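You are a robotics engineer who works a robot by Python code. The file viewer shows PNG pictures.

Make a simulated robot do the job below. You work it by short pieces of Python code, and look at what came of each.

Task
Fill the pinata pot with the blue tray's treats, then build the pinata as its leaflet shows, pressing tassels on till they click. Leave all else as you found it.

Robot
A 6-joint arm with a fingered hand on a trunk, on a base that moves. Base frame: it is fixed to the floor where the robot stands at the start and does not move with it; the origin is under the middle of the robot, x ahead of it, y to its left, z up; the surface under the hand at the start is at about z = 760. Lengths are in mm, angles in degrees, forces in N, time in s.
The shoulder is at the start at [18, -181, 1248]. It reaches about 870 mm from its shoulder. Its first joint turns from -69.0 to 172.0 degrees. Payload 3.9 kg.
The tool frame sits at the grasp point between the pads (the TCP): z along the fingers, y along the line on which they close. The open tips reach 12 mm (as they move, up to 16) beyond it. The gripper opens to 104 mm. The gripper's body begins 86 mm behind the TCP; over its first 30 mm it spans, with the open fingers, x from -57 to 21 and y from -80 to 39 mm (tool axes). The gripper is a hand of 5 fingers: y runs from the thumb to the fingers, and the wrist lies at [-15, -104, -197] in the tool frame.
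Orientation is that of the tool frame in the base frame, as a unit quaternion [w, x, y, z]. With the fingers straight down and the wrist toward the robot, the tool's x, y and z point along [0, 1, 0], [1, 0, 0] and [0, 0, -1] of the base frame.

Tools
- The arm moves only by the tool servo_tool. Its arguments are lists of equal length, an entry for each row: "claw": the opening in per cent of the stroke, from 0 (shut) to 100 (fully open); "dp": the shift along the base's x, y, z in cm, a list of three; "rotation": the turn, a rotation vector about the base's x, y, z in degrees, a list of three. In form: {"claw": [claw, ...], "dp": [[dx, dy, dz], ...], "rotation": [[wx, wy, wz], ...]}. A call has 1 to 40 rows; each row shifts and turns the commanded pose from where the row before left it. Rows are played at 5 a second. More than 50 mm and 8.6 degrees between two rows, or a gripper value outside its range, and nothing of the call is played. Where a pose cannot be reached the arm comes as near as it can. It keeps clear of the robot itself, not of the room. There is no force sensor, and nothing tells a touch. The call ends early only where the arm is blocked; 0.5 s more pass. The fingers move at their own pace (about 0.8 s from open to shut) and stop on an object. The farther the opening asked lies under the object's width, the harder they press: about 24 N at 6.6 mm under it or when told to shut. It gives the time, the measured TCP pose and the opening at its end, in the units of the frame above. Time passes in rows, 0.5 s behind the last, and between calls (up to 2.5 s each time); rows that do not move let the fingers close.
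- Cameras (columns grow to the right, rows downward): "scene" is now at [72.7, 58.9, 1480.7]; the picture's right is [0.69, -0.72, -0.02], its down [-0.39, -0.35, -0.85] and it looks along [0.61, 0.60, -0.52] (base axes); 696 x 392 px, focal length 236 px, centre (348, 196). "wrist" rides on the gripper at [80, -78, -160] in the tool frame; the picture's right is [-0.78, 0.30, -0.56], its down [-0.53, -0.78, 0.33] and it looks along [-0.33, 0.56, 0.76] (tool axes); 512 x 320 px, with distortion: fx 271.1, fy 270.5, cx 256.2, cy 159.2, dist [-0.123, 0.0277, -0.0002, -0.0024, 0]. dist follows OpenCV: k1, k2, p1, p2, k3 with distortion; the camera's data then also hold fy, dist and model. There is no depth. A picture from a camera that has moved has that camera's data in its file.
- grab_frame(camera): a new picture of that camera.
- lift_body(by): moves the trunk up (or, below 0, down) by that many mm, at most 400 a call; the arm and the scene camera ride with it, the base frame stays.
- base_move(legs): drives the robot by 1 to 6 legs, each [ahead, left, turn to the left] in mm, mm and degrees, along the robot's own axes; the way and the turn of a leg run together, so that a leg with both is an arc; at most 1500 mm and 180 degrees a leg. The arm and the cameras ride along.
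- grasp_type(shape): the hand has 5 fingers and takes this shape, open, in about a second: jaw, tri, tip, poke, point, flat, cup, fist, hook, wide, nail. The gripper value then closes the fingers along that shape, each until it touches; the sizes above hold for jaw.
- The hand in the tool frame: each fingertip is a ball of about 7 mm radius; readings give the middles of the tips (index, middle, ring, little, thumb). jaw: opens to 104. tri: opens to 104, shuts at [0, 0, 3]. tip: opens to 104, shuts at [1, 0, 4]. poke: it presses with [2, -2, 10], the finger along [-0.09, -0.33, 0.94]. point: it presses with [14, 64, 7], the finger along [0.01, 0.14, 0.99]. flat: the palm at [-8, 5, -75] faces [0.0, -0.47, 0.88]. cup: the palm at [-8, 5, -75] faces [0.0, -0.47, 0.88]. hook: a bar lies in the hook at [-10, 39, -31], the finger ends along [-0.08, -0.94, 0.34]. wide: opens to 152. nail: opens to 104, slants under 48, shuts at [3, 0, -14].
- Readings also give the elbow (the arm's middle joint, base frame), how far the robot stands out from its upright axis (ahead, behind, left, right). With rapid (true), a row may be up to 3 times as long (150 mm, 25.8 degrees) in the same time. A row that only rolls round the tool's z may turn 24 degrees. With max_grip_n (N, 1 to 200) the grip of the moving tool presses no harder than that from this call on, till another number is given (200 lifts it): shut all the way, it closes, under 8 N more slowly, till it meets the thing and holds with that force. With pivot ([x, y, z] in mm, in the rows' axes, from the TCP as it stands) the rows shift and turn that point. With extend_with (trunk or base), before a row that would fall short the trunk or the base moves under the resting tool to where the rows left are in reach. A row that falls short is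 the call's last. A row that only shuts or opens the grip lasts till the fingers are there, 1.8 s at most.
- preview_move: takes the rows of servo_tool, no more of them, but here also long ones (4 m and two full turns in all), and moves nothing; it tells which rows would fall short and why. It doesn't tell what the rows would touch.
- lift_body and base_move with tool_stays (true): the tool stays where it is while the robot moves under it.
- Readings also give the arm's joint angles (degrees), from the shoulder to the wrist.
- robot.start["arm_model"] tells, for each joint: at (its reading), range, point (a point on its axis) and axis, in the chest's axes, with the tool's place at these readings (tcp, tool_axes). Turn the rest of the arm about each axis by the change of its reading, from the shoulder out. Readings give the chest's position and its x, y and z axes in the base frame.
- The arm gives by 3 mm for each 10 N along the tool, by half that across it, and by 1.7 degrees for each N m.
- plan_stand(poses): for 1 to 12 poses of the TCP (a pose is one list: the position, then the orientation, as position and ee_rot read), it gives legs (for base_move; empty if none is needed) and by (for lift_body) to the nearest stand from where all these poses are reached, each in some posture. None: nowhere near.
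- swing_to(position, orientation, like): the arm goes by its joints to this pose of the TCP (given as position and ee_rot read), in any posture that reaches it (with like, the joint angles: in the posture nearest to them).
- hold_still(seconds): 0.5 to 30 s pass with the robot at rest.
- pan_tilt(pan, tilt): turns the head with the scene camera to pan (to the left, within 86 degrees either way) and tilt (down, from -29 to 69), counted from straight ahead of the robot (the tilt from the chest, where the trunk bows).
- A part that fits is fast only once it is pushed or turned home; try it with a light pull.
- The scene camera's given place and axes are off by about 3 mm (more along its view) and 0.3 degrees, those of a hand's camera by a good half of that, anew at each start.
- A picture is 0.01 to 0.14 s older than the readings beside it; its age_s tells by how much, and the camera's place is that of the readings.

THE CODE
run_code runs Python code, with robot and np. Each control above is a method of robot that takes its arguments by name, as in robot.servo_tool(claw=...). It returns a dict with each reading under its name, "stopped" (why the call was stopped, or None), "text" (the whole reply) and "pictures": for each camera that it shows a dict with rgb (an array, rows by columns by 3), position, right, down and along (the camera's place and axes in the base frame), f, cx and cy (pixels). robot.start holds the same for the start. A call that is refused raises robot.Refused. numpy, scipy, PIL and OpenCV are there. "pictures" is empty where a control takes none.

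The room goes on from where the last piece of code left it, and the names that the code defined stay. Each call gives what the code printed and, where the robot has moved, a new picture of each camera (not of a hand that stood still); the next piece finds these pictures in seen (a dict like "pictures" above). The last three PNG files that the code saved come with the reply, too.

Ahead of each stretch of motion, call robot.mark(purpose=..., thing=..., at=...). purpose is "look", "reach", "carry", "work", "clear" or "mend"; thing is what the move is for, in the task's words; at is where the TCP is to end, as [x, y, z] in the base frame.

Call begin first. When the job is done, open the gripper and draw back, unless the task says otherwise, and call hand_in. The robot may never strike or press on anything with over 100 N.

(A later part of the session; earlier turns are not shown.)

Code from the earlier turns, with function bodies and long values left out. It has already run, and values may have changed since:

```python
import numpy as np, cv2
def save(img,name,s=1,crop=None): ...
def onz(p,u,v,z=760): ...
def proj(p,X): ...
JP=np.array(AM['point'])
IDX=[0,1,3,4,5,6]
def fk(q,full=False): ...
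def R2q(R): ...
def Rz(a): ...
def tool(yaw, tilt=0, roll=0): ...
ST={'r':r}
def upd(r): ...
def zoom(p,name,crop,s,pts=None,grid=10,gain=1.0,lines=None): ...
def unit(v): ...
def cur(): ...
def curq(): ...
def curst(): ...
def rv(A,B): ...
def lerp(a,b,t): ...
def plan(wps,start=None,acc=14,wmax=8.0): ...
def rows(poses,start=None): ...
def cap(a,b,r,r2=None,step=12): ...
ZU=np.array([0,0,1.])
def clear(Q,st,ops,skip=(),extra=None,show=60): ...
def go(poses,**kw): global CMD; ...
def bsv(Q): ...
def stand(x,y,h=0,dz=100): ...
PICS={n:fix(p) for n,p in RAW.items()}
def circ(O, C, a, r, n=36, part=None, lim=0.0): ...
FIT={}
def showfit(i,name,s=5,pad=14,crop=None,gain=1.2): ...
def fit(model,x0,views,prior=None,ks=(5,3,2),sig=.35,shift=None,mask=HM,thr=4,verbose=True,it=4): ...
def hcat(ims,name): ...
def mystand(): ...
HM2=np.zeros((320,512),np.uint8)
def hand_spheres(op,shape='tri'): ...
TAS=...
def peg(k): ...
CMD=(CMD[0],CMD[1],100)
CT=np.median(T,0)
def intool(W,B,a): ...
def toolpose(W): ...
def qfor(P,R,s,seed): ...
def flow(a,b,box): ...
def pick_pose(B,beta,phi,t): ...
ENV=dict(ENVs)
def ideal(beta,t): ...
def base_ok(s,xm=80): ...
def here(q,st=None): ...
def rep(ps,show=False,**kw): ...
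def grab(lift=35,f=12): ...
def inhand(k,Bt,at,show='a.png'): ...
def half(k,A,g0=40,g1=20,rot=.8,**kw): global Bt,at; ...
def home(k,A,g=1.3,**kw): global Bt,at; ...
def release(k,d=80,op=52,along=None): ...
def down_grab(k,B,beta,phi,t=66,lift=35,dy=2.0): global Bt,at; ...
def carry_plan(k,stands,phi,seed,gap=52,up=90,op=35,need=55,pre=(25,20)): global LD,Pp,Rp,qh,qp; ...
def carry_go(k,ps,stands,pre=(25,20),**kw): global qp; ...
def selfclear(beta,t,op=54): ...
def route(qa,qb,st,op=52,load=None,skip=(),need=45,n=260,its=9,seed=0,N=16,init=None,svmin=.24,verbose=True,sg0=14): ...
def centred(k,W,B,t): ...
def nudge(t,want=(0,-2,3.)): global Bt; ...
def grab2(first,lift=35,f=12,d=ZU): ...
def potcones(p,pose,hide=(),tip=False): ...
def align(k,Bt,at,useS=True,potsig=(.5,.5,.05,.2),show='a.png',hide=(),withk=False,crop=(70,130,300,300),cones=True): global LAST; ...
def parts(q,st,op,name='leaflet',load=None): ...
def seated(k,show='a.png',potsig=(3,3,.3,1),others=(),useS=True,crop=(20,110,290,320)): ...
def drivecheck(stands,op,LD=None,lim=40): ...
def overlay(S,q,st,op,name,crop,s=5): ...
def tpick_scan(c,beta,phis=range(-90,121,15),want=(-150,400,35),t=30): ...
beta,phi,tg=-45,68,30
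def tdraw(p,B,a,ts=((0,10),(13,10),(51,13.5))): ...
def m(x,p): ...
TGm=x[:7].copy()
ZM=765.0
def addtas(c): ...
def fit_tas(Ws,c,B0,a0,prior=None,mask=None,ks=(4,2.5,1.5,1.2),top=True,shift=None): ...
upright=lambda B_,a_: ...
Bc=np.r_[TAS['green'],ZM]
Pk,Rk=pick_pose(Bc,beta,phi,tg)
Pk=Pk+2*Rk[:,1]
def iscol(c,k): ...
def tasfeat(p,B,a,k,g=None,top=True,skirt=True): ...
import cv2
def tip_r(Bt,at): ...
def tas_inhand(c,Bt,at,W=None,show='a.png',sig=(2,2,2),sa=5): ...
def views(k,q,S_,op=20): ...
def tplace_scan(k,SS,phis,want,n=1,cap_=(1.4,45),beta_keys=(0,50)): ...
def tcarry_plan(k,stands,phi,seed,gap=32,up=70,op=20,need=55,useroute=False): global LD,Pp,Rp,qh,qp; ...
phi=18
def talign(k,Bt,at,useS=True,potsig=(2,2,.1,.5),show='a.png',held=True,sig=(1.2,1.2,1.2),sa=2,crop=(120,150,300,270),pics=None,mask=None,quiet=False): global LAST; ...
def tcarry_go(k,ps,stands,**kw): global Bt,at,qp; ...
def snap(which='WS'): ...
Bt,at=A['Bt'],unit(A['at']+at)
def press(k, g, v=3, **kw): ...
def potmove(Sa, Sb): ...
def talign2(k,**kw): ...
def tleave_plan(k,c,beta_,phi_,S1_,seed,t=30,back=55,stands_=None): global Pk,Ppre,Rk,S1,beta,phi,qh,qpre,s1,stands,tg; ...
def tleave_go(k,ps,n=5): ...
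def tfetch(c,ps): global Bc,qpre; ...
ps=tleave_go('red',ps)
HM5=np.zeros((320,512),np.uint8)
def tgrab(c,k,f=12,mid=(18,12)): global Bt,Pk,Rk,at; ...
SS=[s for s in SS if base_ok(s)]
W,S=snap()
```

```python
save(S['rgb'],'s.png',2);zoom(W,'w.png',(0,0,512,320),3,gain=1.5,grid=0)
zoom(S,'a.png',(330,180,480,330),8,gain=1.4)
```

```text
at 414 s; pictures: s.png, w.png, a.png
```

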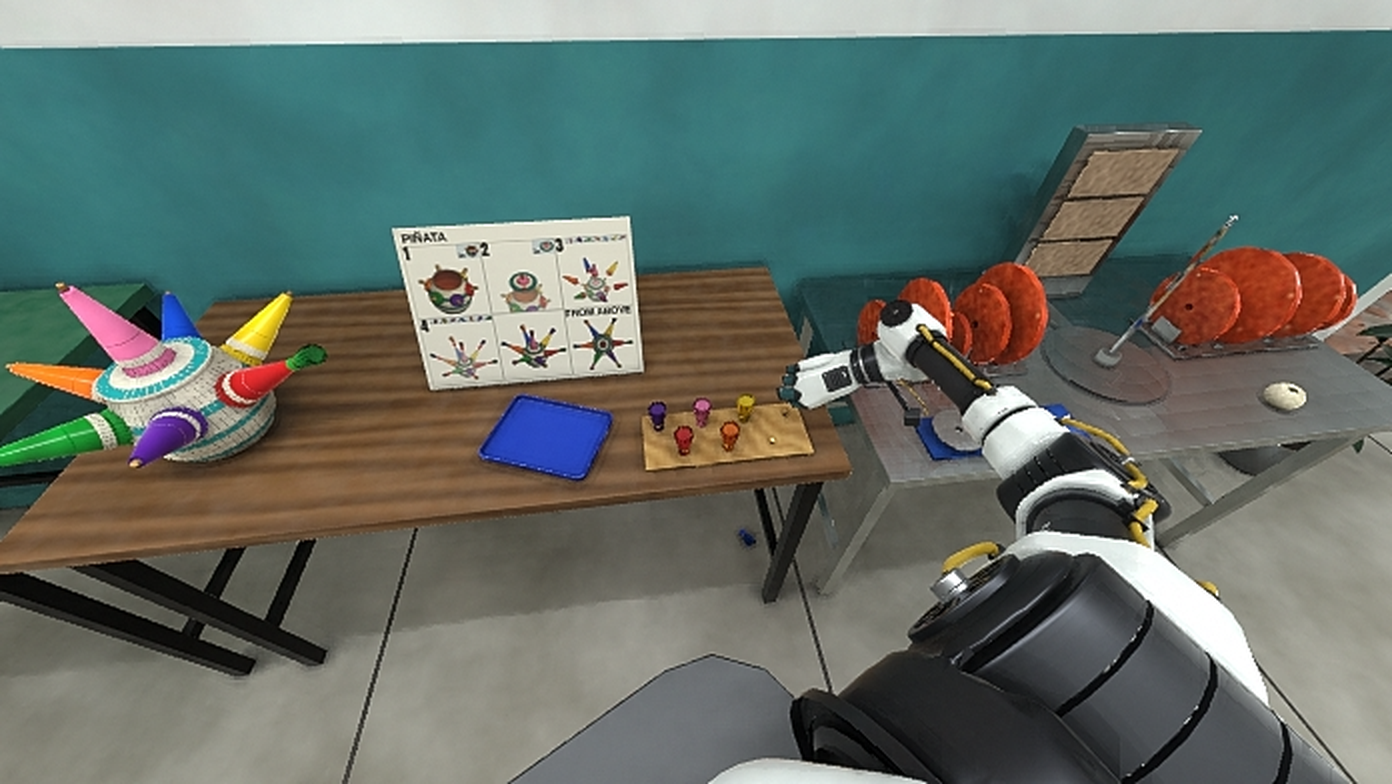

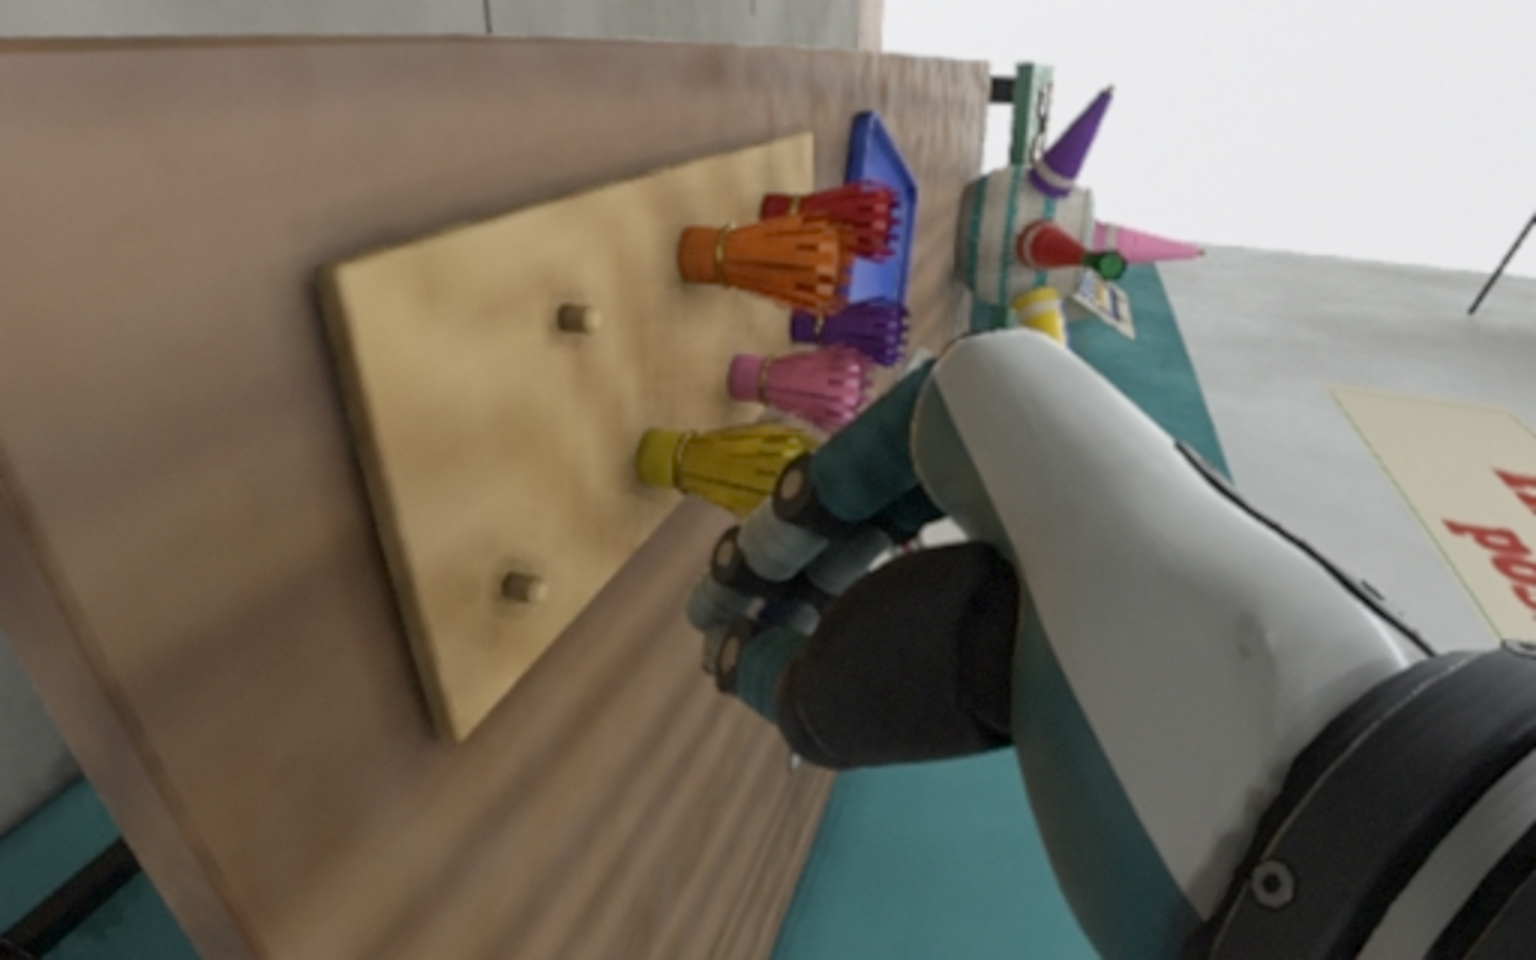

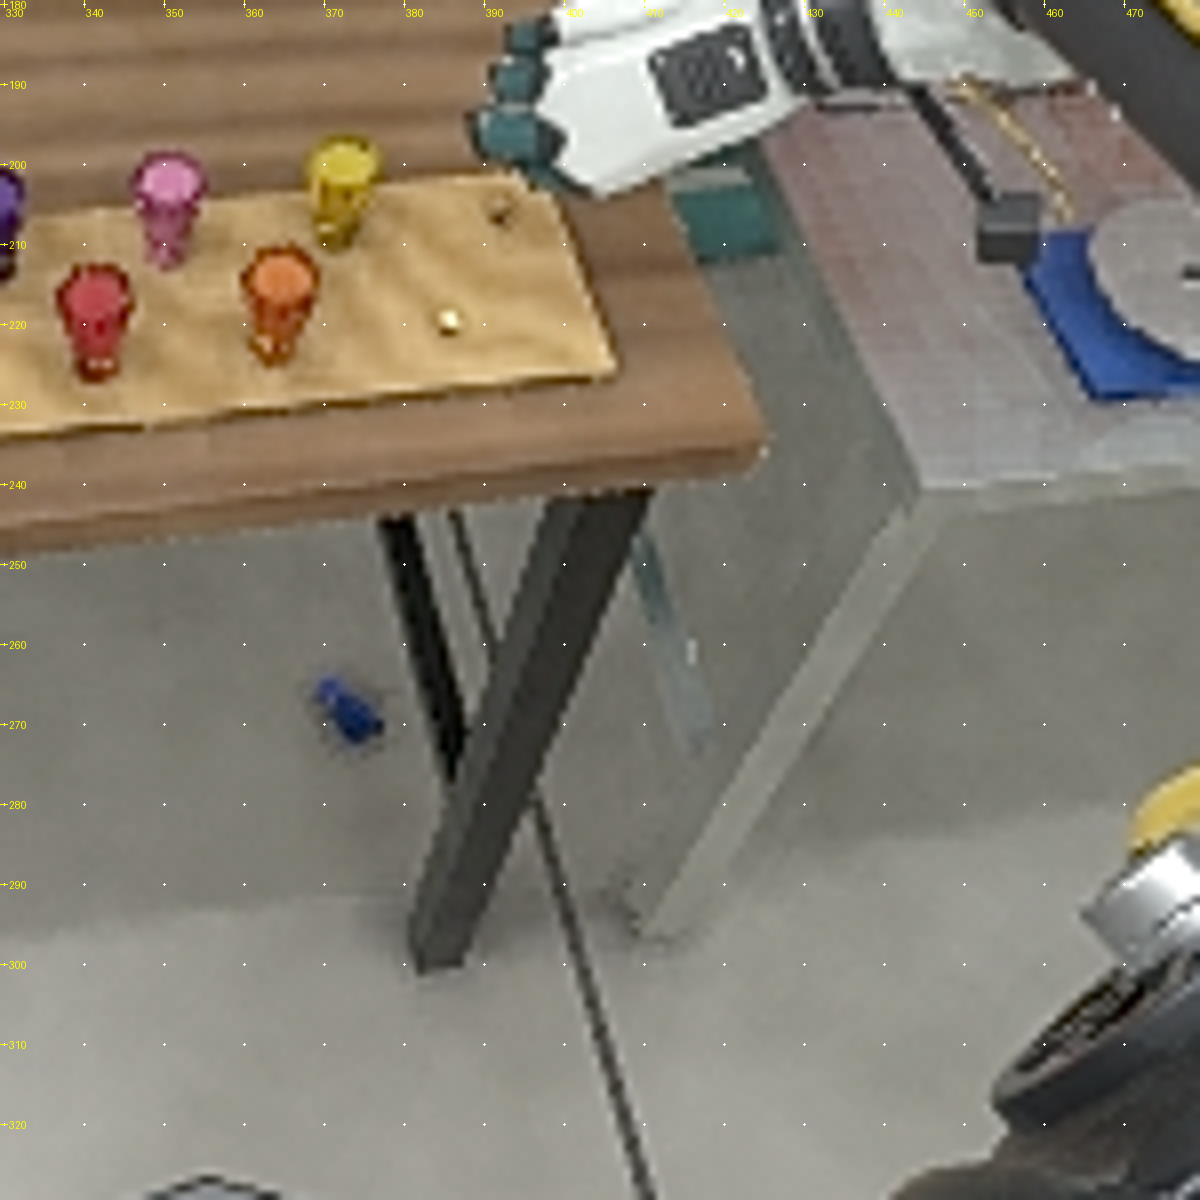

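```python
print('collar',onz(S,370.5,265.5,10),'skirt',onz(S,375,270,14),'leg',onz(S,381.5,301,0),onz(S,387.5,300,0))
TF=onz(S,373,268,12);print(TF)
S2=snap('S');print(flow(S,S2,(364,260,380,276)),ST['r']['time_s'])
for P_ in (TF,np.array([0,0,12.]),np.array([-300,0,12.]),np.array([-300,0,60.]),np.array([-300,0,120.]),np.array([-300,0,200.])):
    for yaw,tilt in ((0,0),(0,-28),(0,20),(90,-28),(-90,-28)):
        a=robot.plan_stand(poses=[list(map(float,P_))+R2q(tool(yaw,tilt))])
        if a['legs'] is not None: print(P_.round(),yaw,tilt,a['text'][:300])
```

```text
collar [ 571.97 -164.96   10.  ] skirt [ 536.11 -186.94   14.  ] leg [ 347.07 -187.44    0.  ] [ 348.09 -224.36    0.  ]
[ 552.01 -177.3    12.  ]
[-0.04, 0.02] 411.7
[-300.    0.  120.] 0 0 legs: [[-450.0, 225.0, 0.0]]
by: -300.0
[-300.    0.  120.] 0 -28 legs: [[-300.0, 225.0, 0.0], [0.0, 0.0, 15.0]]
by: -300.0
[-300.    0.  120.] 90 -28 legs: [[-225.0, 300.0, 0.0]]
by: -300.0
[-300.    0.  120.] -90 -28 legs: [[-225.0, 300.0, 0.0]]
by: -300.0
[-300.    0.  200.] 0 0 legs: [[-375.0, 225.0, 0.0]]
by: -300.0
[-300.    0.  200.] 0 -28 legs: [[-300.0, 225.0, 0.0]]
by: -300.0
[-300.    0.  200.] 0 20 legs: [[-375.0, 225.0, 0.0]]
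by: -300.0
[-300.    0.  200.] 90 -28 legs: [[-225.0, 300.0, 0.0]]
by: -300.0
[-300.    0.  200.] -90 -28 legs: [[-225.0, 300.0, 0.0]]
by: -300.0
at 414 s; pictures: scene, wrist
```

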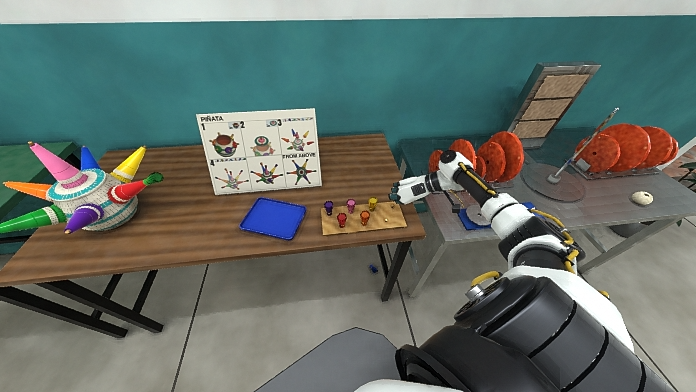

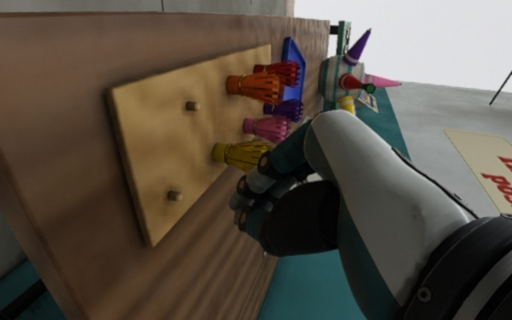

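```python
am=robot.start['arm_model'];print({k:am[k] for k in ('point','axis','slides','tcp')})
from scipy.optimize import minimize
RNG=np.array(am['range'],float)
def tipz(q,st,horiz=None):
    p,R=fk(q);return st[0]+st[1]@p
st_=stand(0,0,0,-352);print(st_)
best=[]
rng=np.random.default_rng(0)
for i in range(20):
    x0=rng.uniform(RNG[IDX,0],RNG[IDX,1]);r_=minimize(lambda x:tipz(np.insert(x,2,0),st_)[2],x0,bounds=RNG[IDX]);best.append((r_.fun,r_.x))
best.sort(key=lambda b:b[0]);q=np.insert(best[0][1],2,0);print(q.round(),tipz(q,st_),'reach',np.linalg.norm(fk(q)[0]-JP[1]))
def prev(P,R):
    P0,R0,c=CMD;n=4;ps=[lerp((P0,R0,c),(np.array(P,float),R,c),f) for f in np.linspace(0,1,n+1)[1:]]
    return robot.preview_move(**rows(ps))['text']
s_=mystand()
for z in (100,60,40,20,10):
    P_=Rz(s_[2])@np.array([30,-370,z])+[s_[0],s_[1],0]
    print(z,prev(P_,tool(s_[2]-90,-28))[-420:],'\n')
```

```text
{'point': [[38.3, -108.7, 1.3], [38.3, -178.4, 1.5], [98.6, -208.3, -71.5], [262.3, -278.2, -222.8], [330.5, -273.5, -147.7], [412.4, -185.1, 30.5], [446.9, -185.3, -12.4]], 'axis': [[-0.0001, -1.0, 0.0024], [-0.7713, -0.0014, -0.6365], [0.0, 0.0, 0.0], [-0.1911, -0.9533, 0.2337], [0.4311, 0.1324, 0.8925], [-0.1112, 0.9894, -0.0931], [0.6272, -0.0028, -0.7788]], 'slides': [False, False, False, False, False, False, False], 'tcp': [523.2, -170.8, -163.4]}
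(array([  3.69,  -4.04, 895.7 ]), array([[ 0.99,  0.  ,  0.14],
       [ 0.  ,  1.  , -0.  ],
       [-0.14,  0.  ,  0.99]]))
[   3.    0.    0.   19.   90.   -0. -113.] [  41.75 -182.44   19.58] reach 871.8236504531404
100 l short: row 1, 2, 3, 4 (row 1: joint 6 at its end (1 is at the shoulder); short by 96.0 mm and 19.0 degrees; the last pose is in reach with the trunk moved by -350.0 mm; with extend_with the robot looks for a place from which the rows are in reach)
fingertips at the last pose, as now bent (base frame): [[1.0, -208.0, 95.0], [-15.0, -215.0, 97.0], [-18.0, -246.0, 160.0], [-28.0, -253.0, 165.0], [-8.0, -207.0, 100.0]] 

60 l short: row 1, 2, 3, 4 (row 1: joint 6 at its end (1 is at the shoulder); short by 102.0 mm and 19.0 degrees; the last pose is in reach with the trunk moved by -350.0 mm; with extend_with the robot looks for a place from which the rows are in reach)
fingertips at the last pose, as now bent (base frame): [[1.0, -208.0, 55.0], [-15.0, -215.0, 57.0], [-18.0, -246.0, 120.0], [-28.0, -253.0, 125.0], [-8.0, -207.0, 60.0]] 

40 would fall short: row 1, 2, 3, 4 (row 1: joint 6 at its end (1 is at the shoulder); short by 109.0 mm and 20.0 degrees; no clear posture reaches the last pose from here; with extend_with the robot looks for a place from which the rows are in reach)
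fingertips at the last pose, as now bent (base frame): [[1.0, -208.0, 35.0], [-15.0, -215.0, 37.0], [-18.0, -246.0, 100.0], [-28.0, -253.0, 105.0], [-8.0, -207.0, 40.0]] 

20 all short: row 1, 2, 3, 4 (row 1: joint 6 at its end (1 is at the shoulder); short by 112.0 mm and 21.0 degrees; the last pose is in reach with the trunk moved by -350.0 mm; with extend_with the robot looks for a place from which the rows are in reach)
fingertips at the last pose, as now bent (base frame): [[1.0, -208.0, 15.0], [-15.0, -215.0, 17.0], [-18.0, -246.0, 80.0], [-28.0, -253.0, 85.0], [-8.0, -207.0, 20.0]] 

10 would fall short: row 1, 2, 3, 4 (row 1: joint 6 at its end (1 is at the shoulder); short by 115.0 mm and 21.0 degrees; no clear posture reaches the last pose from here; with extend_with the robot looks for a place from which the rows are in reach)
fingertips at the last pose, as now bent (base frame): [[1.0, -208.0, 5.0], [-15.0, -215.0, 7.0], [-18.0, -246.0, 70.0], [-28.0, -253.0, 75.0], [-8.0, -207.0, 10.0]]
at 414 s; pictures: scene, wrist
```

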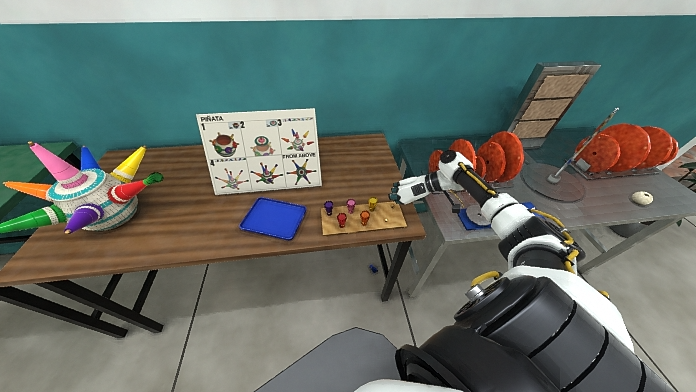

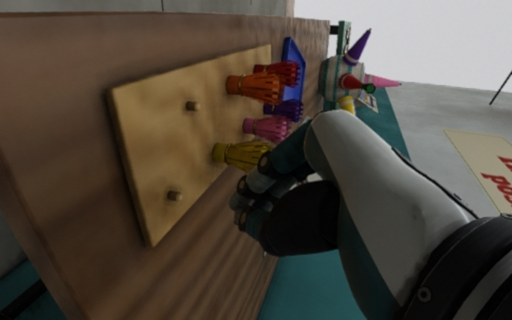

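```python
TAS_BLUE=TF.copy();TAS.pop('blue');TAS.pop('green')
W=snap('W')
for c in ('yellow','pink','orange'):
    B,a,sd=fit_tas([W],c,np.r_[TAS[c],ZM],ZU,prior=lambda B_,a_:np.r_[upright(B_,a_),(B_[:2]-TAS[c])/3],mask=HM2,ks=(6,4,2,1.2));print(c,B,sd)
st=curst();q0=curq()
for ph in (30,45,60,72,85):
    P,R=pick_pose(np.r_[TAS['yellow'],ZM],-30,ph,34)
    try:
        q=qfor(P,R,st,q0);q2=qfor(P+(0,0,40)-25*R[:,2],R,st,q);print(ph,q[IDX].round(),bsv(np.array([q,q2])),clear([q],st,42))
    except AssertionError: print(ph,'x')
r=[p['r'] for n,p in PICS.items() if 'r' in p and p['r'].get('shape')=='tip'];print([(x['grip_width'],x['fingertips']) for x in r[:1]+r[4:5]])
```

```text
n/med px [(33, 0.15)]
yellow [445.41 -73.92 765.42] [0.67 1.18 0.66 0.48 0.47]
n/med px [(14, 0.36)]
pink [446.36  11.86 766.46] [0.72 1.68 0.66 0.5  0.49]
n/med px [(51, 0.26)]
orange [384.46 -34.54 766.23] [0.32 1.16 0.52 0.48 0.42]
30 [  1.  36.  97.  37. -48. -45.] [0.55 0.52] {'table': (26, 0, 'hand'), 't_pink': (1, 0, 'hand'), 't_yellow': (6, 0, 'hand'), 't_red': (55, 0, 'hand'), 't_orange': (24, 0, 'hand')}
45 [  2.  42.  94.  58. -49. -66.] [0.51 0.45] {'table': (26, 0, 'hand'), 't_pink': (7, 0, 'hand'), 't_yellow': (6, 0, 'hand'), 't_red': (57, 0, 'hand'), 't_orange': (13, 0, 'hand')}
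60 [  6.  46.  87.  76. -57. -89.] [0.53 0.42] {'table': (26, 0, 'hand'), 't_pink': (13, 0, 'hand'), 't_yellow': (6, 0, 'hand'), 't_red': (58, 0, 'hand'), 't_orange': (3, 0, 'hand')}
72 [  13.   45.   79.   84.  -67. -105.] [0.5  0.44] {'table': (26, 0, 'hand'), 't_pink': (18, 0, 'hand'), 't_yellow': (6, 0, 'hand'), 't_orange': (-3, 0, 'hand')}
85 [  21.   43.   68.   85.  -81. -121.] [0.42 0.45] {'table': (26, 0, 'hand'), 't_pink': (25, 0, 'hand'), 't_yellow': (6, 0, 'hand'), 't_orange': (-7, 0, 'hand')}
[(38.2, [[-0.5, 25.4, 3.2], [-9.4, -4.2, -47.3], [-25.2, -7.0, -55.2], [-36.0, -8.7, -61.9], [0.4, -26.5, 3.7]]), (37.7, [[0.3, 25.5, 3.9], [-9.4, -3.9, -48.0], [-24.1, -7.0, -58.4], [-36.5, -8.3, -62.8], [0.2, -25.2, 2.9]])]
at 414 s; pictures: none, as the robot has not moved
```

```python
_hs_tri=hand_spheres
def hand_spheres(op,shape='tip'):
    h=op/2+7;S=[]
    tip=np.array([0,h,3.5]);mid=np.array([5,0.55*h+30,-30]);kn=np.array([10,38,-66])
    S+=[cap(tip,mid,7.5,10,6),cap(mid,kn,10,13,8),cap(kn,[4,-25,-108],15,20)]
    for x,y,z in ((-9.4,-4,-47),(-26,-6,-57),(-38,-7,-63)):
        mid=np.array([x-3,22,z+24]);kn=np.array([x-6 if x<-20 else -8,34,-68]);S+=[cap([x,y,z],mid,7.5,10,6),cap(mid,kn,10,13,8),cap(kn,[x*.8-3,-25,-108],14,20)]
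    tip=np.array([0,-h,3]);mid=np.array([2,-0.5*h-25,-35])
    S+=[cap(tip,mid,7.5,12,6),cap(mid,[3,-35,-90],13,19,8)]
    S+=[cap([-15,-45,-118],[-15,-104,-197],36,42),cap([20,-85,-175],[80,-82,-168],13,13),np.array([[83,-82,-168,24]])]
    return np.vstack(S)
TAS['yellow']=(445.2,-74.5);TAS['orange']=(384.3,-35.2);TAS['pink']=(445.3,5.2);TAS['purple']=(444.5,85);TAS['red']=(384.8,45)
for c in TAS: addtas(c)
for be in (-55,-60):
  for ph in (45,60,72,85):
    P,R=pick_pose(np.r_[TAS['orange'],ZM],be,ph,32)
    try:
        q=qfor(P,R,st,q0);q2=qfor(P+(0,0,40)-28*R[:,2],R,st,q);print(be,ph,q[IDX].round(),bsv(np.array([q,q2])),clear([q],st,42))
    except AssertionError: print(ph,'x')
SS=[(x,y,h,dz) for x in (60,80) for y in range(675,801,25) for h in range(60,86,5) for dz in (0,50)];SS=[s for s in SS if base_ok(s,85)]
for be in (-55,-60):
    Bt,at=ideal(be,32);tplace_scan('blue',SS,(5,15,25,35),(60,750,65),n=2,cap_=(1.2,40),beta_keys=(0,35))
```

```text
-55 45 [-17.  40. 107.  57. -23. -89.] [0.29 0.25] {'table': (29, 0, 'hand'), 't_pink': (42, 0, 'hand'), 't_yellow': (39, 0, 'hand'), 't_red': (22, 0, 'hand'), 't_orange': (-1, 0, 'hand')}
-55 60 [ -14.   51.  100.   99.  -31. -126.] [0.27 0.07] {'table': (29, 0, 'hand'), 't_pink': (49, 0, 'hand'), 't_yellow': (33, 0, 'hand'), 't_red': (32, 0, 'hand'), 't_orange': (-1, 0, 'hand')}
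-55 72 [  -7.   52.   91.  112.  -47. -143.] [0.4  0.22] {'table': (29, 0, 'hand'), 't_pink': (55, 0, 'hand'), 't_yellow': (28, 0, 'hand'), 't_red': (36, 0, 'hand'), 't_orange': (-1, 0, 'hand')}
-55 85 [   3.   49.   79.  112.  -67. -152.] [0.5  0.38] {'table': (29, 0, 'hand'), 't_pink': (53, 0, 'hand'), 't_yellow': (24, 0, 'hand'), 't_red': (41, 0, 'hand'), 't_orange': (-1, 0, 'hand')}
-60 45 [ -19.   40.  106.   65.  -18. -100.] [0.23 0.21] {'table': (29, 0, 'hand'), 't_pink': (42, 0, 'hand'), 't_yellow': (39, 0, 'hand'), 't_red': (24, 0, 'hand'), 't_orange': (0, 0, 'hand')}
-60 60 [ -14.   51.   97.  112.  -30. -141.] [0.24 0.1 ] {'table': (29, 0, 'hand'), 't_pink': (50, 0, 'hand'), 't_yellow': (32, 0, 'hand'), 't_red': (33, 0, 'hand'), 't_orange': (0, 0, 'hand')}
-60 72 [  -7.   51.   87.  119.  -48. -154.] [0.41 0.24] {'table': (29, 0, 'hand'), 't_pink': (55, 0, 'hand'), 't_yellow': (27, 0, 'hand'), 't_red': (36, 0, 'hand'), 't_orange': (0, 0, 'hand')}
-60 85 [   3.   48.   75.  117.  -69. -161.] [0.49 0.4 ] {'table': (26, 0, 'hand'), 't_pink': (52, 0, 'hand'), 't_yellow': (24, 0, 'hand'), 't_red': (41, 0, 'hand'), 't_orange': (0, 0, 'hand')}
5 (0.75, 0.94, 38, 'c_pink', (80, 750, 80, 50), [17, 61, 70, 63, -95, -30]) free [36, 64] between 5 scene-axis 111 dist 832
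5 (0.74, 0.93, 54, 'c_pink', (80, 775, 80, 50), [5, 69, 76, 73, -88, -27]) free [36, 66] between 4 scene-axis 110 dist 828
15 (0.82, 1.01, 47, 'c_pink', (80, 775, 75, 50), [17, 61, 72, 70, -92, -38]) free [41, 72] between 6 scene-axis 110 dist 825
15 (0.78, 0.96, 32, 'c_pink', (80, 775, 70, 50), [31, 49, 66, 56, -100, -44]) free [41, 51] between 5 scene-axis 110 dist 823
25 (0.75, 0.93, 68, 'wall', (80, 775, 75, 50), [13, 66, 70, 85, -85, -46]) free [46, 72] between 16 scene-axis 110 dist 825
25 (0.73, 0.9, 45, 'c_pink', (80, 750, 75, 0), [22, 66, 71, 82, -93, -42]) free [47, 79] between 15 scene-axis 113 dist 795
35 (0.65, 0.81, 42, 'c_pink', (80, 775, 70, 0), [28, 62, 67, 85, -95, -52]) free [55, 80] between 26 scene-axis 112 dist 789
35 (0.65, 0.81, 52, 'wall', (80, 750, 75, 0), [19, 69, 68, 94, -88, -52]) free [55, 85] between 25 scene-axis 113 dist 795
5 (0.86, 1.07, 52, 'c_pink', (80, 750, 80, 50), [9, 65, 77, 66, -88, -29]) free [35, 66] between 4 scene-axis 111 dist 832
5 (0.85, 1.06, 37, 'c_pink', (80, 725, 80, 50), [19, 58, 72, 57, -94, -32]) free [35, 57] between 6 scene-axis 111 dist 836
15 (0.93, 1.14, 50, 'c_pink', (80, 750, 75, 50), [19, 58, 74, 66, -90, -39]) free [39, 67] between 5 scene-axis 110 dist 829
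15 (0.91, 1.12, 65, 'c_pink', (80, 775, 75, 50), [9, 66, 78, 75, -84, -37]) free [39, 67] between 7 scene-axis 110 dist 825
25 (0.94, 1.15, 57, 'c_pink', (80, 775, 70, 50), [21, 57, 73, 73, -89, -49]) free [40, 70] between 17 scene-axis 110 dist 823
25 (0.88, 1.07, 41, 'c_pink', (80, 775, 65, 50), [33, 46, 67, 60, -96, -53]) free [40, 69] between 16 scene-axis 110 dist 821
35 (0.87, 1.07, 65, 'wall', (80, 775, 70, 0), [19, 67, 74, 92, -86, -53]) free [48, 77] between 27 scene-axis 112 dist 789
35 (0.84, 1.03, 59, 'c_pink', (80, 750, 70, 0), [27, 61, 71, 84, -91, -53]) free [48, 78] between 25 scene-axis 113 dist 793
at 414 s; pictures: none, as the robot has not moved
```

```python
beta,phi,tg=-58,80,32;c='orange';Bc=np.r_[TAS[c],ZM]
Pk,Rk=pick_pose(Bc,beta,phi,tg);Ppre=Pk+(0,0,35)-30*Rk[:,2]
print(clear([curq()],curst(),104))
robot.mark(purpose='reach',thing='orange tassel',at=[float(v) for v in Pk])
r=upd(robot.grasp_type(shape='tip'));CMD=(CMD[0],CMD[1],100);print(r['fingertips'])
ps=plan([dict(p=(CMD[0]+Ppre)/2+(0,0,22),c=55,b=30),dict(p=Ppre,R=Rk,c=40)]);Q=rep(ps,True);m=clear(Q,curst(),[p[2]*1.04 for p in ps]);assert min(v[0] for v in m.values())>8
go(ps)
W=snap('W');B,a,sd=fit_tas([W],c,Bc,ZU,prior=upright,mask=HM2,ks=(6,4,2,1.2));print(c,B,sd);showfit(0,'a.png',8,gain=1.6);Wh=W
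```

```text
{'t_yellow': (12, 0, 'hand'), 't_orange': (47, 0, 'hand')}
[[1.1, 57.0, 2.7], [-9.0, -4.3, -47.2], [-24.8, -6.9, -57.5], [-36.9, -7.2, -65.9], [-0.2, -56.0, 2.4]]
rows 7 ikerr 0.0002 margin 16 maxdq 9 qend [ -12.   65.   92.  132.  -51. -156.] clear {'t_yellow': (13, 0, 'hand'), 't_orange': (24, 4, 'hand')}
  sv min 0.30 j2 min 59
[[ 439 -146  836    5   59   72  114  -64 -137]
 [ 427 -132  845    0   62   79  117  -59 -134]
 [ 408 -108  857   -7   67   88  121  -50 -133]
 [ 386  -81  857  -12   68   92  128  -47 -142]
 [ 373  -66  853  -12   67   92  131  -49 -150]
 [ 365  -56  851  -12   65   92  132  -50 -154]
 [ 362  -53  849  -12   65   92  132  -51 -156]]
t 417.1 at [362.3 -52.9 848.8] err [-0.06 -0.32 -0.69] rot [ 0.14  0.2  -0.22] grip 38.0
n/med px [(50, 0.18)]
orange [385.38 -32.15 765.46] [0.67 1.07 0.55 0.44 0.39]
at 417 s; pictures: scene, wrist, a.png
```

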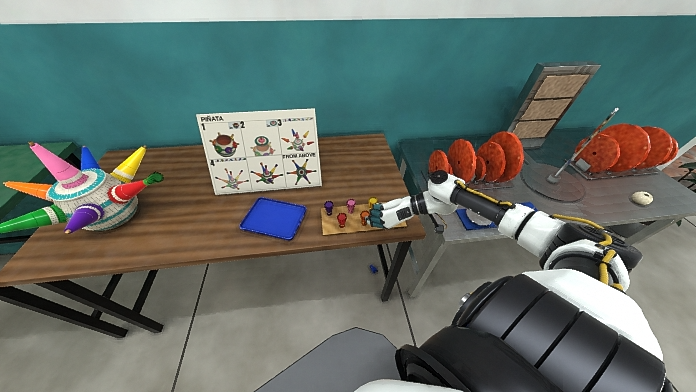

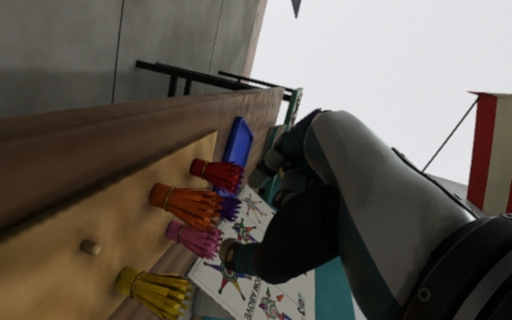

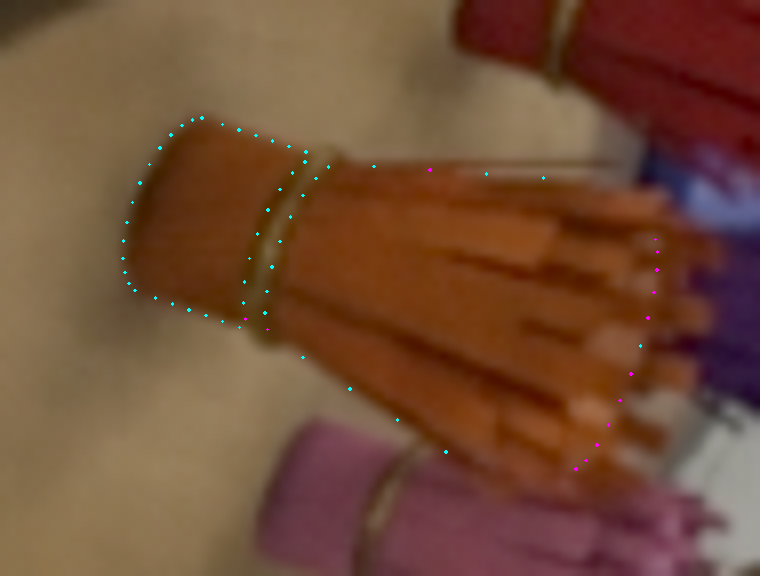

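```python
cand=[]
for n,p in PICS.items():
    if n.startswith('W') and 'r' in p and p['r']['time_s']>240 and 250<p['tcp'][0][0]<560 and -200<p['tcp'][0][1]<60:
        if not cand or np.linalg.norm(cand[-1]['tcp'][0]-p['tcp'][0])>5: cand.append(p);print(n,p['r']['time_s'],p['tcp'][0].round(),p['position'].round())
ALL={'green':(385.1,-114.1),'blue':(445.5,-154),**TAS};names_=list(ALL);gone={'green':375,'blue':410}
for p in cand:
    p['mask']=HM2;p['O0']=p['position'];vis=[]
    for c_ in names_:
        B_=np.r_[ALL[c_],ZM];u=proj(p,B_+25*ZU);d=p['position']-B_
        if p['r']['time_s']<gone.get(c_,1e9) and 15<u[0]<497 and 15<u[1]<305 and np.linalg.norm(d)<380 and not HM2[int(u[1]),int(u[0])]: vis.append((c_,d[2]/np.linalg.norm(d)>.8))
    p['vis']=vis;print(p['name'],vis)
def mm(x,p):
    F=[]
    for c_,topv in p['vis']:
        i=names_.index(c_);B_=np.r_[x[8+2*i:10+2*i],x[7]]
        if topv: X,T,U=circ(p['position'],B_+x[5]*ZU,ZU,x[6],20);F.append((X,T,U,'T'+c_,'any',1.8))
        else: F+=tasfeat(p,B_,ZU,c_,x[:7])
    return F
V=[p for p in cand if p['vis']]
x0=np.r_[TGm,ZM,np.concatenate([ALL[c_] for c_ in names_])]
x,sd=fit(mm,x0,V,ks=(4,2.5,1.5),shift=(1.0,.12),prior=lambda x:np.r_[(x[7]-ZM)/2,(x[8:]-x0[8:])/5],thr=3,it=3)
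print(x[:8],sd[:8]);print({c_:(x[8+2*i:10+2*i].round(1).tolist(),sd[8+2*i:10+2*i].round(1).tolist()) for i,c_ in enumerate(names_)});print(FIT['S'].round(2))
hcat([showfit(0,None,3,gain=1.4),showfit(len(V)-1,None,3,gain=1.5)],'a.png');xb=x
```

```text
W95 242.9 [479.  23. 999.] [ 392.   57. 1171.]
W96 244.6 [520. -99. 914.] [ 418.  -52. 1075.]
W97 245.9 [521. -97. 828.] [419. -50. 988.]
W98 248.5 [521. -97. 864.] [ 419.  -51. 1022.]
W131 369.3 [ 297.  -74. 1006.] [ 218. -156. 1163.]
W132 371.8 [ 364. -124.  860.] [ 232. -256.  917.]
W133 373.6 [ 383. -114.  797.] [ 250. -246.  853.]
W134 376.7 [ 383. -114.  832.] [ 252. -247.  889.]
W145 407.6 [ 427. -163.  858.] [ 306. -307.  914.]
W146 409.1 [ 442. -154.  796.] [ 322. -294.  854.]
W147 411.7 [ 444. -153.  832.] [ 323. -295.  890.]
W151 417.1 [362. -53. 849.] [ 269. -224.  866.]
W95 []
W96 [('pink', np.True_), ('yellow', np.True_), ('orange', np.True_)]
W97 [('pink', np.True_), ('yellow', np.True_)]
W98 [('pink', np.True_), ('yellow', np.True_)]
W131 []
W132 [('green', np.False_), ('blue', np.False_), ('pink', np.False_), ('yellow', np.False_), ('red', np.False_), ('orange', np.False_)]
W133 [('green', np.False_), ('yellow', np.False_)]
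W134 [('blue', np.False_), ('yellow', np.False_), ('red', np.False_), ('orange', np.False_)]
W145 [('blue', np.False_), ('pink', np.False_), ('yellow', np.False_), ('orange', np.False_)]
W146 [('blue', np.False_), ('red', np.False_), ('orange', np.False_)]
W147 [('pink', np.False_), ('yellow', np.False_), ('red', np.False_), ('orange', np.False_)]
W151 [('purple', np.False_), ('pink', np.False_), ('yellow', np.False_), ('red', np.False_), ('orange', np.False_)]
n/med px [(51, 0.14), (26, 0.57), (40, 0.14), (232, 0.18), (38, 0.15), (164, 0.17), (159, 0.18), (121, 0.2), (128, 0.18), (188, 0.17)]
[  9.73  13.61  16.46  10.62  15.27  50.    12.74 766.38] [0.04 0.09 0.09 0.09 0.12 0.16 0.05 0.51]
{'green': ([383.9, -115.4], [0.4, 0.4]), 'blue': ([443.9, -155.0], [0.5, 0.4]), 'purple': ([441.1, 85.6], [1.4, 2.3]), 'pink': ([443.3, 4.1], [0.5, 0.6]), 'yellow': ([443.5, -75.6], [0.5, 0.5]), 'red': ([383.6, 44.9], [0.4, 0.7]), 'orange': ([383.6, -35.8], [0.4, 0.5])}
[[ 0.33 -1.09  0.86  0.07  0.05  0.01]
 [-0.09  0.89 -0.65 -0.11  0.03  0.1 ]
 [ 0.62 -0.64 -0.08  0.07  0.01 -0.05]
 [ 0.2   0.18 -0.14  0.03 -0.06 -0.06]
 [ 0.42  0.52 -0.37 -0.03  0.01 -0.01]
 [ 0.07 -0.17  0.22  0.02  0.01 -0.01]
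 [-0.15 -1.    0.02  0.07  0.02 -0.02]
 [-0.57  0.31  0.21 -0.03 -0.08 -0.02]
 [-0.34 -0.71  0.85  0.   -0.   -0.01]
 [-0.4   0.03 -0.75  0.02 -0.06 -0.03]]
at 417 s; pictures: a.png
```

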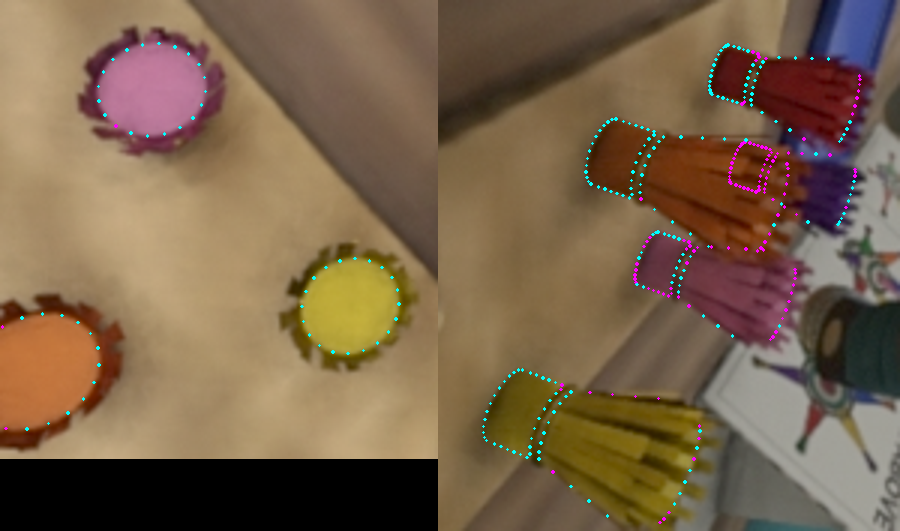

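```python
TGm=xb[:7].copy();ZM=766.4
TAS={'orange':(383.7,-35.5),'red':(383.7,44.6),'yellow':(443.6,-75.5),'pink':(443.5,4.4),'purple':(443.4,84.4)}
for c_ in TAS: addtas(c_)
upright=lambda B_,a_:np.r_[(B_[2]-ZM)/.8,np.degrees(a_[:2])/.5]
HM6=np.zeros((320,512),np.uint8)
cv2.fillPoly(HM6,[np.array([(244,180),(250,165),(262,140),(275,120),(310,105),(345,105),(511,210),(511,319),(345,319),(338,258),(285,292),(255,283),(225,273),(216,258),(219,241),(232,234),(258,240),(268,218),(272,195),(255,196)],np.int32)],1)
def tdown(c,mid=(18,12)):
    global Bt,at,Pk,Rk,Bc
    Bc=np.r_[TAS[c],ZM];Pk,Rk=pick_pose(Bc,beta,phi,tg);Pk=Pk+1*Rk[:,1]
    ps=plan([dict(p=Pk-mid[0]*Rk[:,2]+(0,0,mid[1]),R=Rk,v=22,b=12),dict(p=Pk,v=12)]);Q=rep(ps);m=clear(Q,curst(),40);assert min(v[0] for n,v in m.items() if n!='t_'+c)>2 and m['t_'+c][0]>-5;go(ps)
    W=snap('W');B,a,sd=fit_tas([W],c,Bc,ZU,prior=lambda B_,a_:np.r_[upright(B_,a_),(B_-Bc)[:2]/1.0],mask=HM6,top=False);Bt,at=intool(W,B,a);g=Bt+tg*at-(0,-1,3.3)
    e=np.cross(at,[0,1,0]);print(B,sd[:3],'off centre: across %.1f, y %.1f, along %.1f'%(-g@e,g[1],g@at),'by command',CMD[1].T@(Bc+tg*ZU-CMD[0]));showfit(0,'a.png',8,crop=(180,150,310,270),gain=1.6)
tdown('orange')
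```

```text
rows 5 ikerr 0.0001 margin 17 maxdq 5 qend [  -1.   50.   82.  116.  -60. -154.] clear {'table': (30, 4, 'hand'), 't_pink': (53, 4, 'hand'), 't_yellow': (26, 4, 'hand'), 't_red': (38, 4, 'hand'), 't_orange': (0, 4, 'hand')}
  sv min 0.37 j2 min 50
t 418.5 at [380.  -37.3 799.1] err [-1.08 -1.   -0.89] rot [ 0.15  0.31 -0.05] grip 42.0
n/med px [(41, 0.15)]
[384.59 -35.94 765.75] [0.43 0.73 0.22] off centre: across 1.5, y -2.8, along 0.5 by command [ 0. -1.  3.]
at 419 s; pictures: scene, wrist, a.png
```

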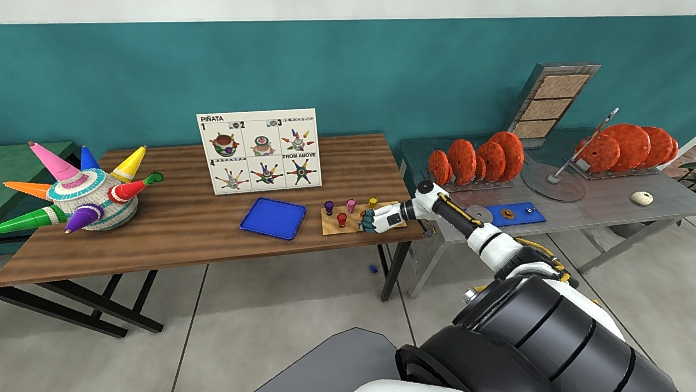

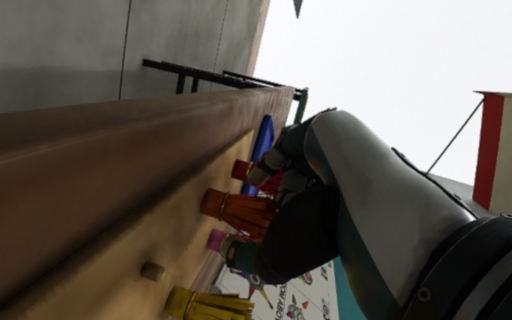

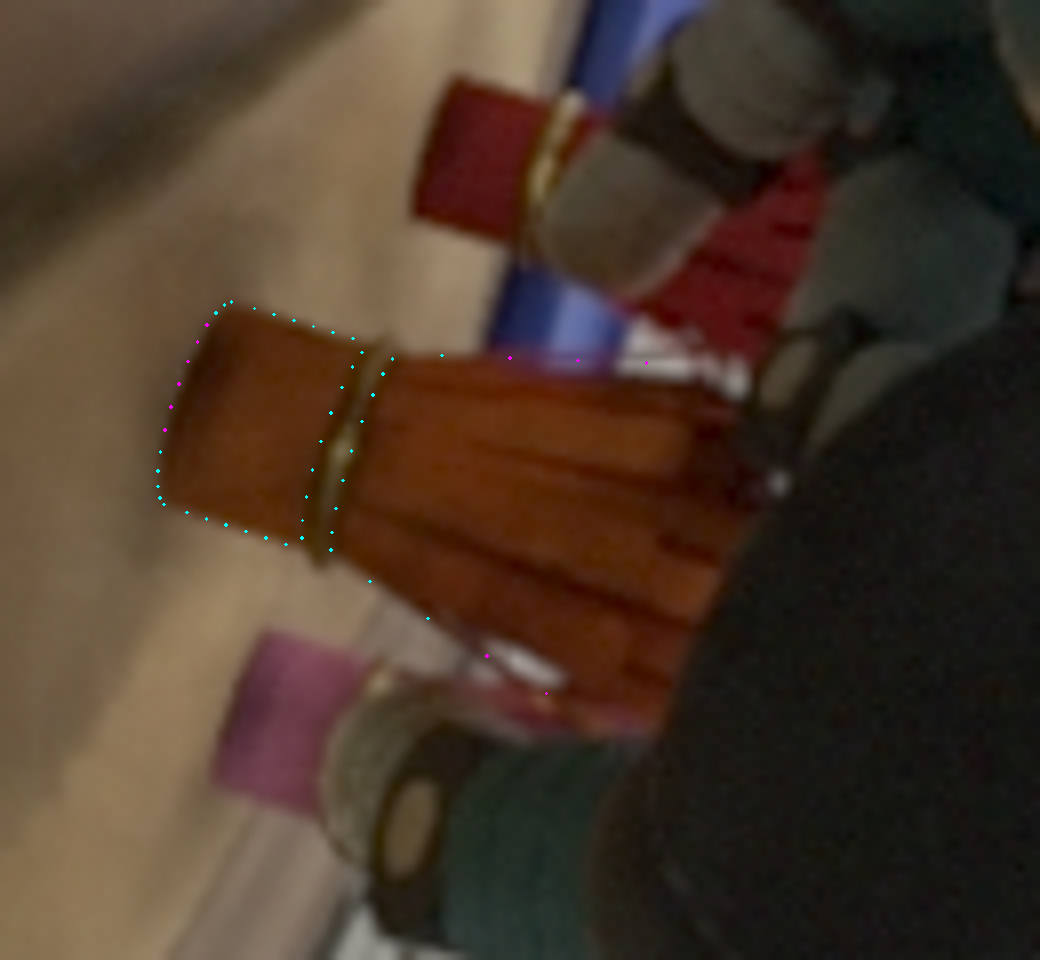

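```python
W=snap('W'); P,R=toolpose(W); print(P,cur()[0],CMD[0],np.degrees(rv(cur()[1],R)),CT,R.round(2))
print(ST['r']['fingertips']);T=np.array(ST['r']['fingertips'])
pts=proj(W,P+T[[0,4]]@R.T);zoom(W,'a.png',(200,150,300,280),7,pts=np.vstack([pts]+[proj(W,circ(W['position'],P+R@t,unit(P+R@t-W['position']+1e-3),7,16)[0]) for t in T[[0,4]]]),gain=1.8)
```

```text
[378.76 -35.64 798.99] [380.  -37.3 799.1] [381.08 -36.3  799.99] [ 0.09 -0.08 -0.06] [  79.27  -78.86 -159.68] [[-0.42 -0.62  0.66]
 [-0.32  0.79  0.53]
 [-0.85  0.01 -0.53]]
[[0.1, 28.5, 3.9], [-8.9, -3.9, -46.6], [-24.8, -6.7, -55.3], [-36.6, -8.2, -61.3], [0.5, -28.2, 2.6]]
at 419 s; pictures: a.png
```

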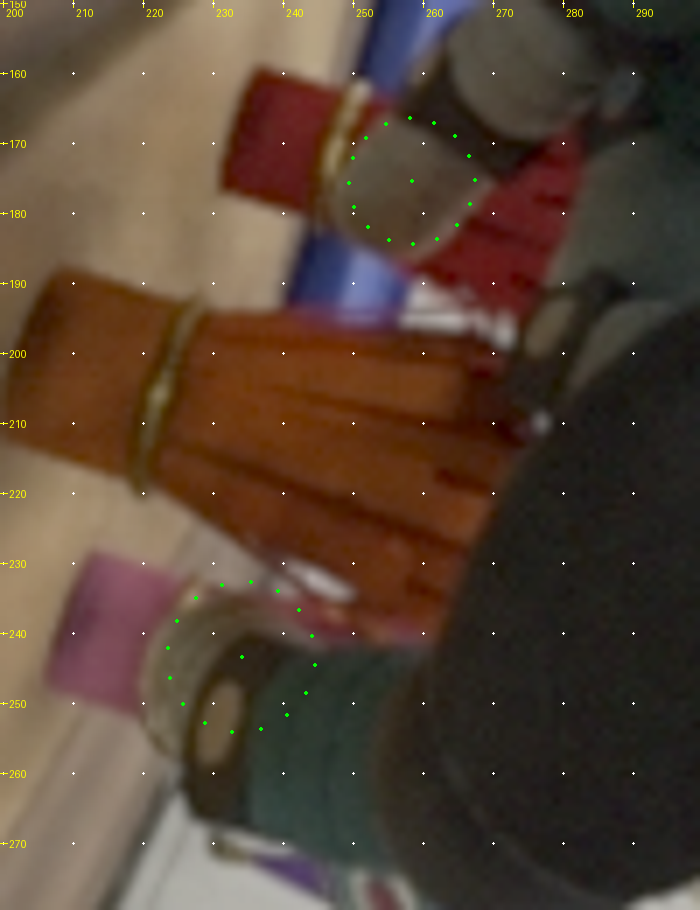

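```python
def tclose(c,k,g=.8,f=6):
    global Bt,at
    robot.mark(purpose='carry',thing='%s tassel onto the %s cone'%(c,k),at=[float(v) for v in peg(k)[0]+154*peg(k)[1]])
    d=Bt+tg*at-np.array((0,-1,3.3));d=g*(d-(d@at)*at);P,R,cl=CMD
    if np.linalg.norm(d)>1.0: P=P+R@d;Bt=Bt-d;rows_=[(P,R,cl),(P,R,0)]
    else: rows_=[(P,R,0)]
    go(rows_,max_grip_n=f);print(ST['r']['fingertips'])
    W=snap('W');zoom(W,'b.png',(180,150,310,270),8,gain=1.8);return W
W=tclose('orange','blue')
HM7=np.zeros((320,512),np.uint8)
cv2.fillPoly(HM7,[np.array([(236,196),(238,184),(246,166),(262,140),(275,120),(310,105),(345,105),(511,210),(511,319),(345,319),(338,258),(285,277),(262,273),(252,260),(229,253),(224,240),(224,226),(231,220),(245,222),(262,226),(268,212),(270,198),(250,198)],np.int32)],1)
HM4=HM7
b,c_=tas_inhand('orange',Bt,at,W)
```

```text
t 420.6 at [383.1 -36.9 801.8] err [-0.32  0.44  1.79] rot [ 0.19  0.38 -0.18] grip 17.3
[[1.3, 16.6, 4.2], [-7.7, -2.5, -53.5], [-25.1, -8.5, -60.9], [-36.3, -8.1, -66.1], [-0.4, -16.3, 3.2]]
n/med px [(40, 0.36)]
in tool [26.94 -2.54 18.43] [-0.88, 0.049, -0.473] turned 4.7 grasp [ 0.54 -1.09  4.26] sd [0.64 1.13 0.39 1.69 1.12] tips t,r (array([30.2, 64.5, 30.6]), array([10.7, 40.1,  8.3]))
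at 421 s; pictures: scene, wrist, b.png, a.png
```

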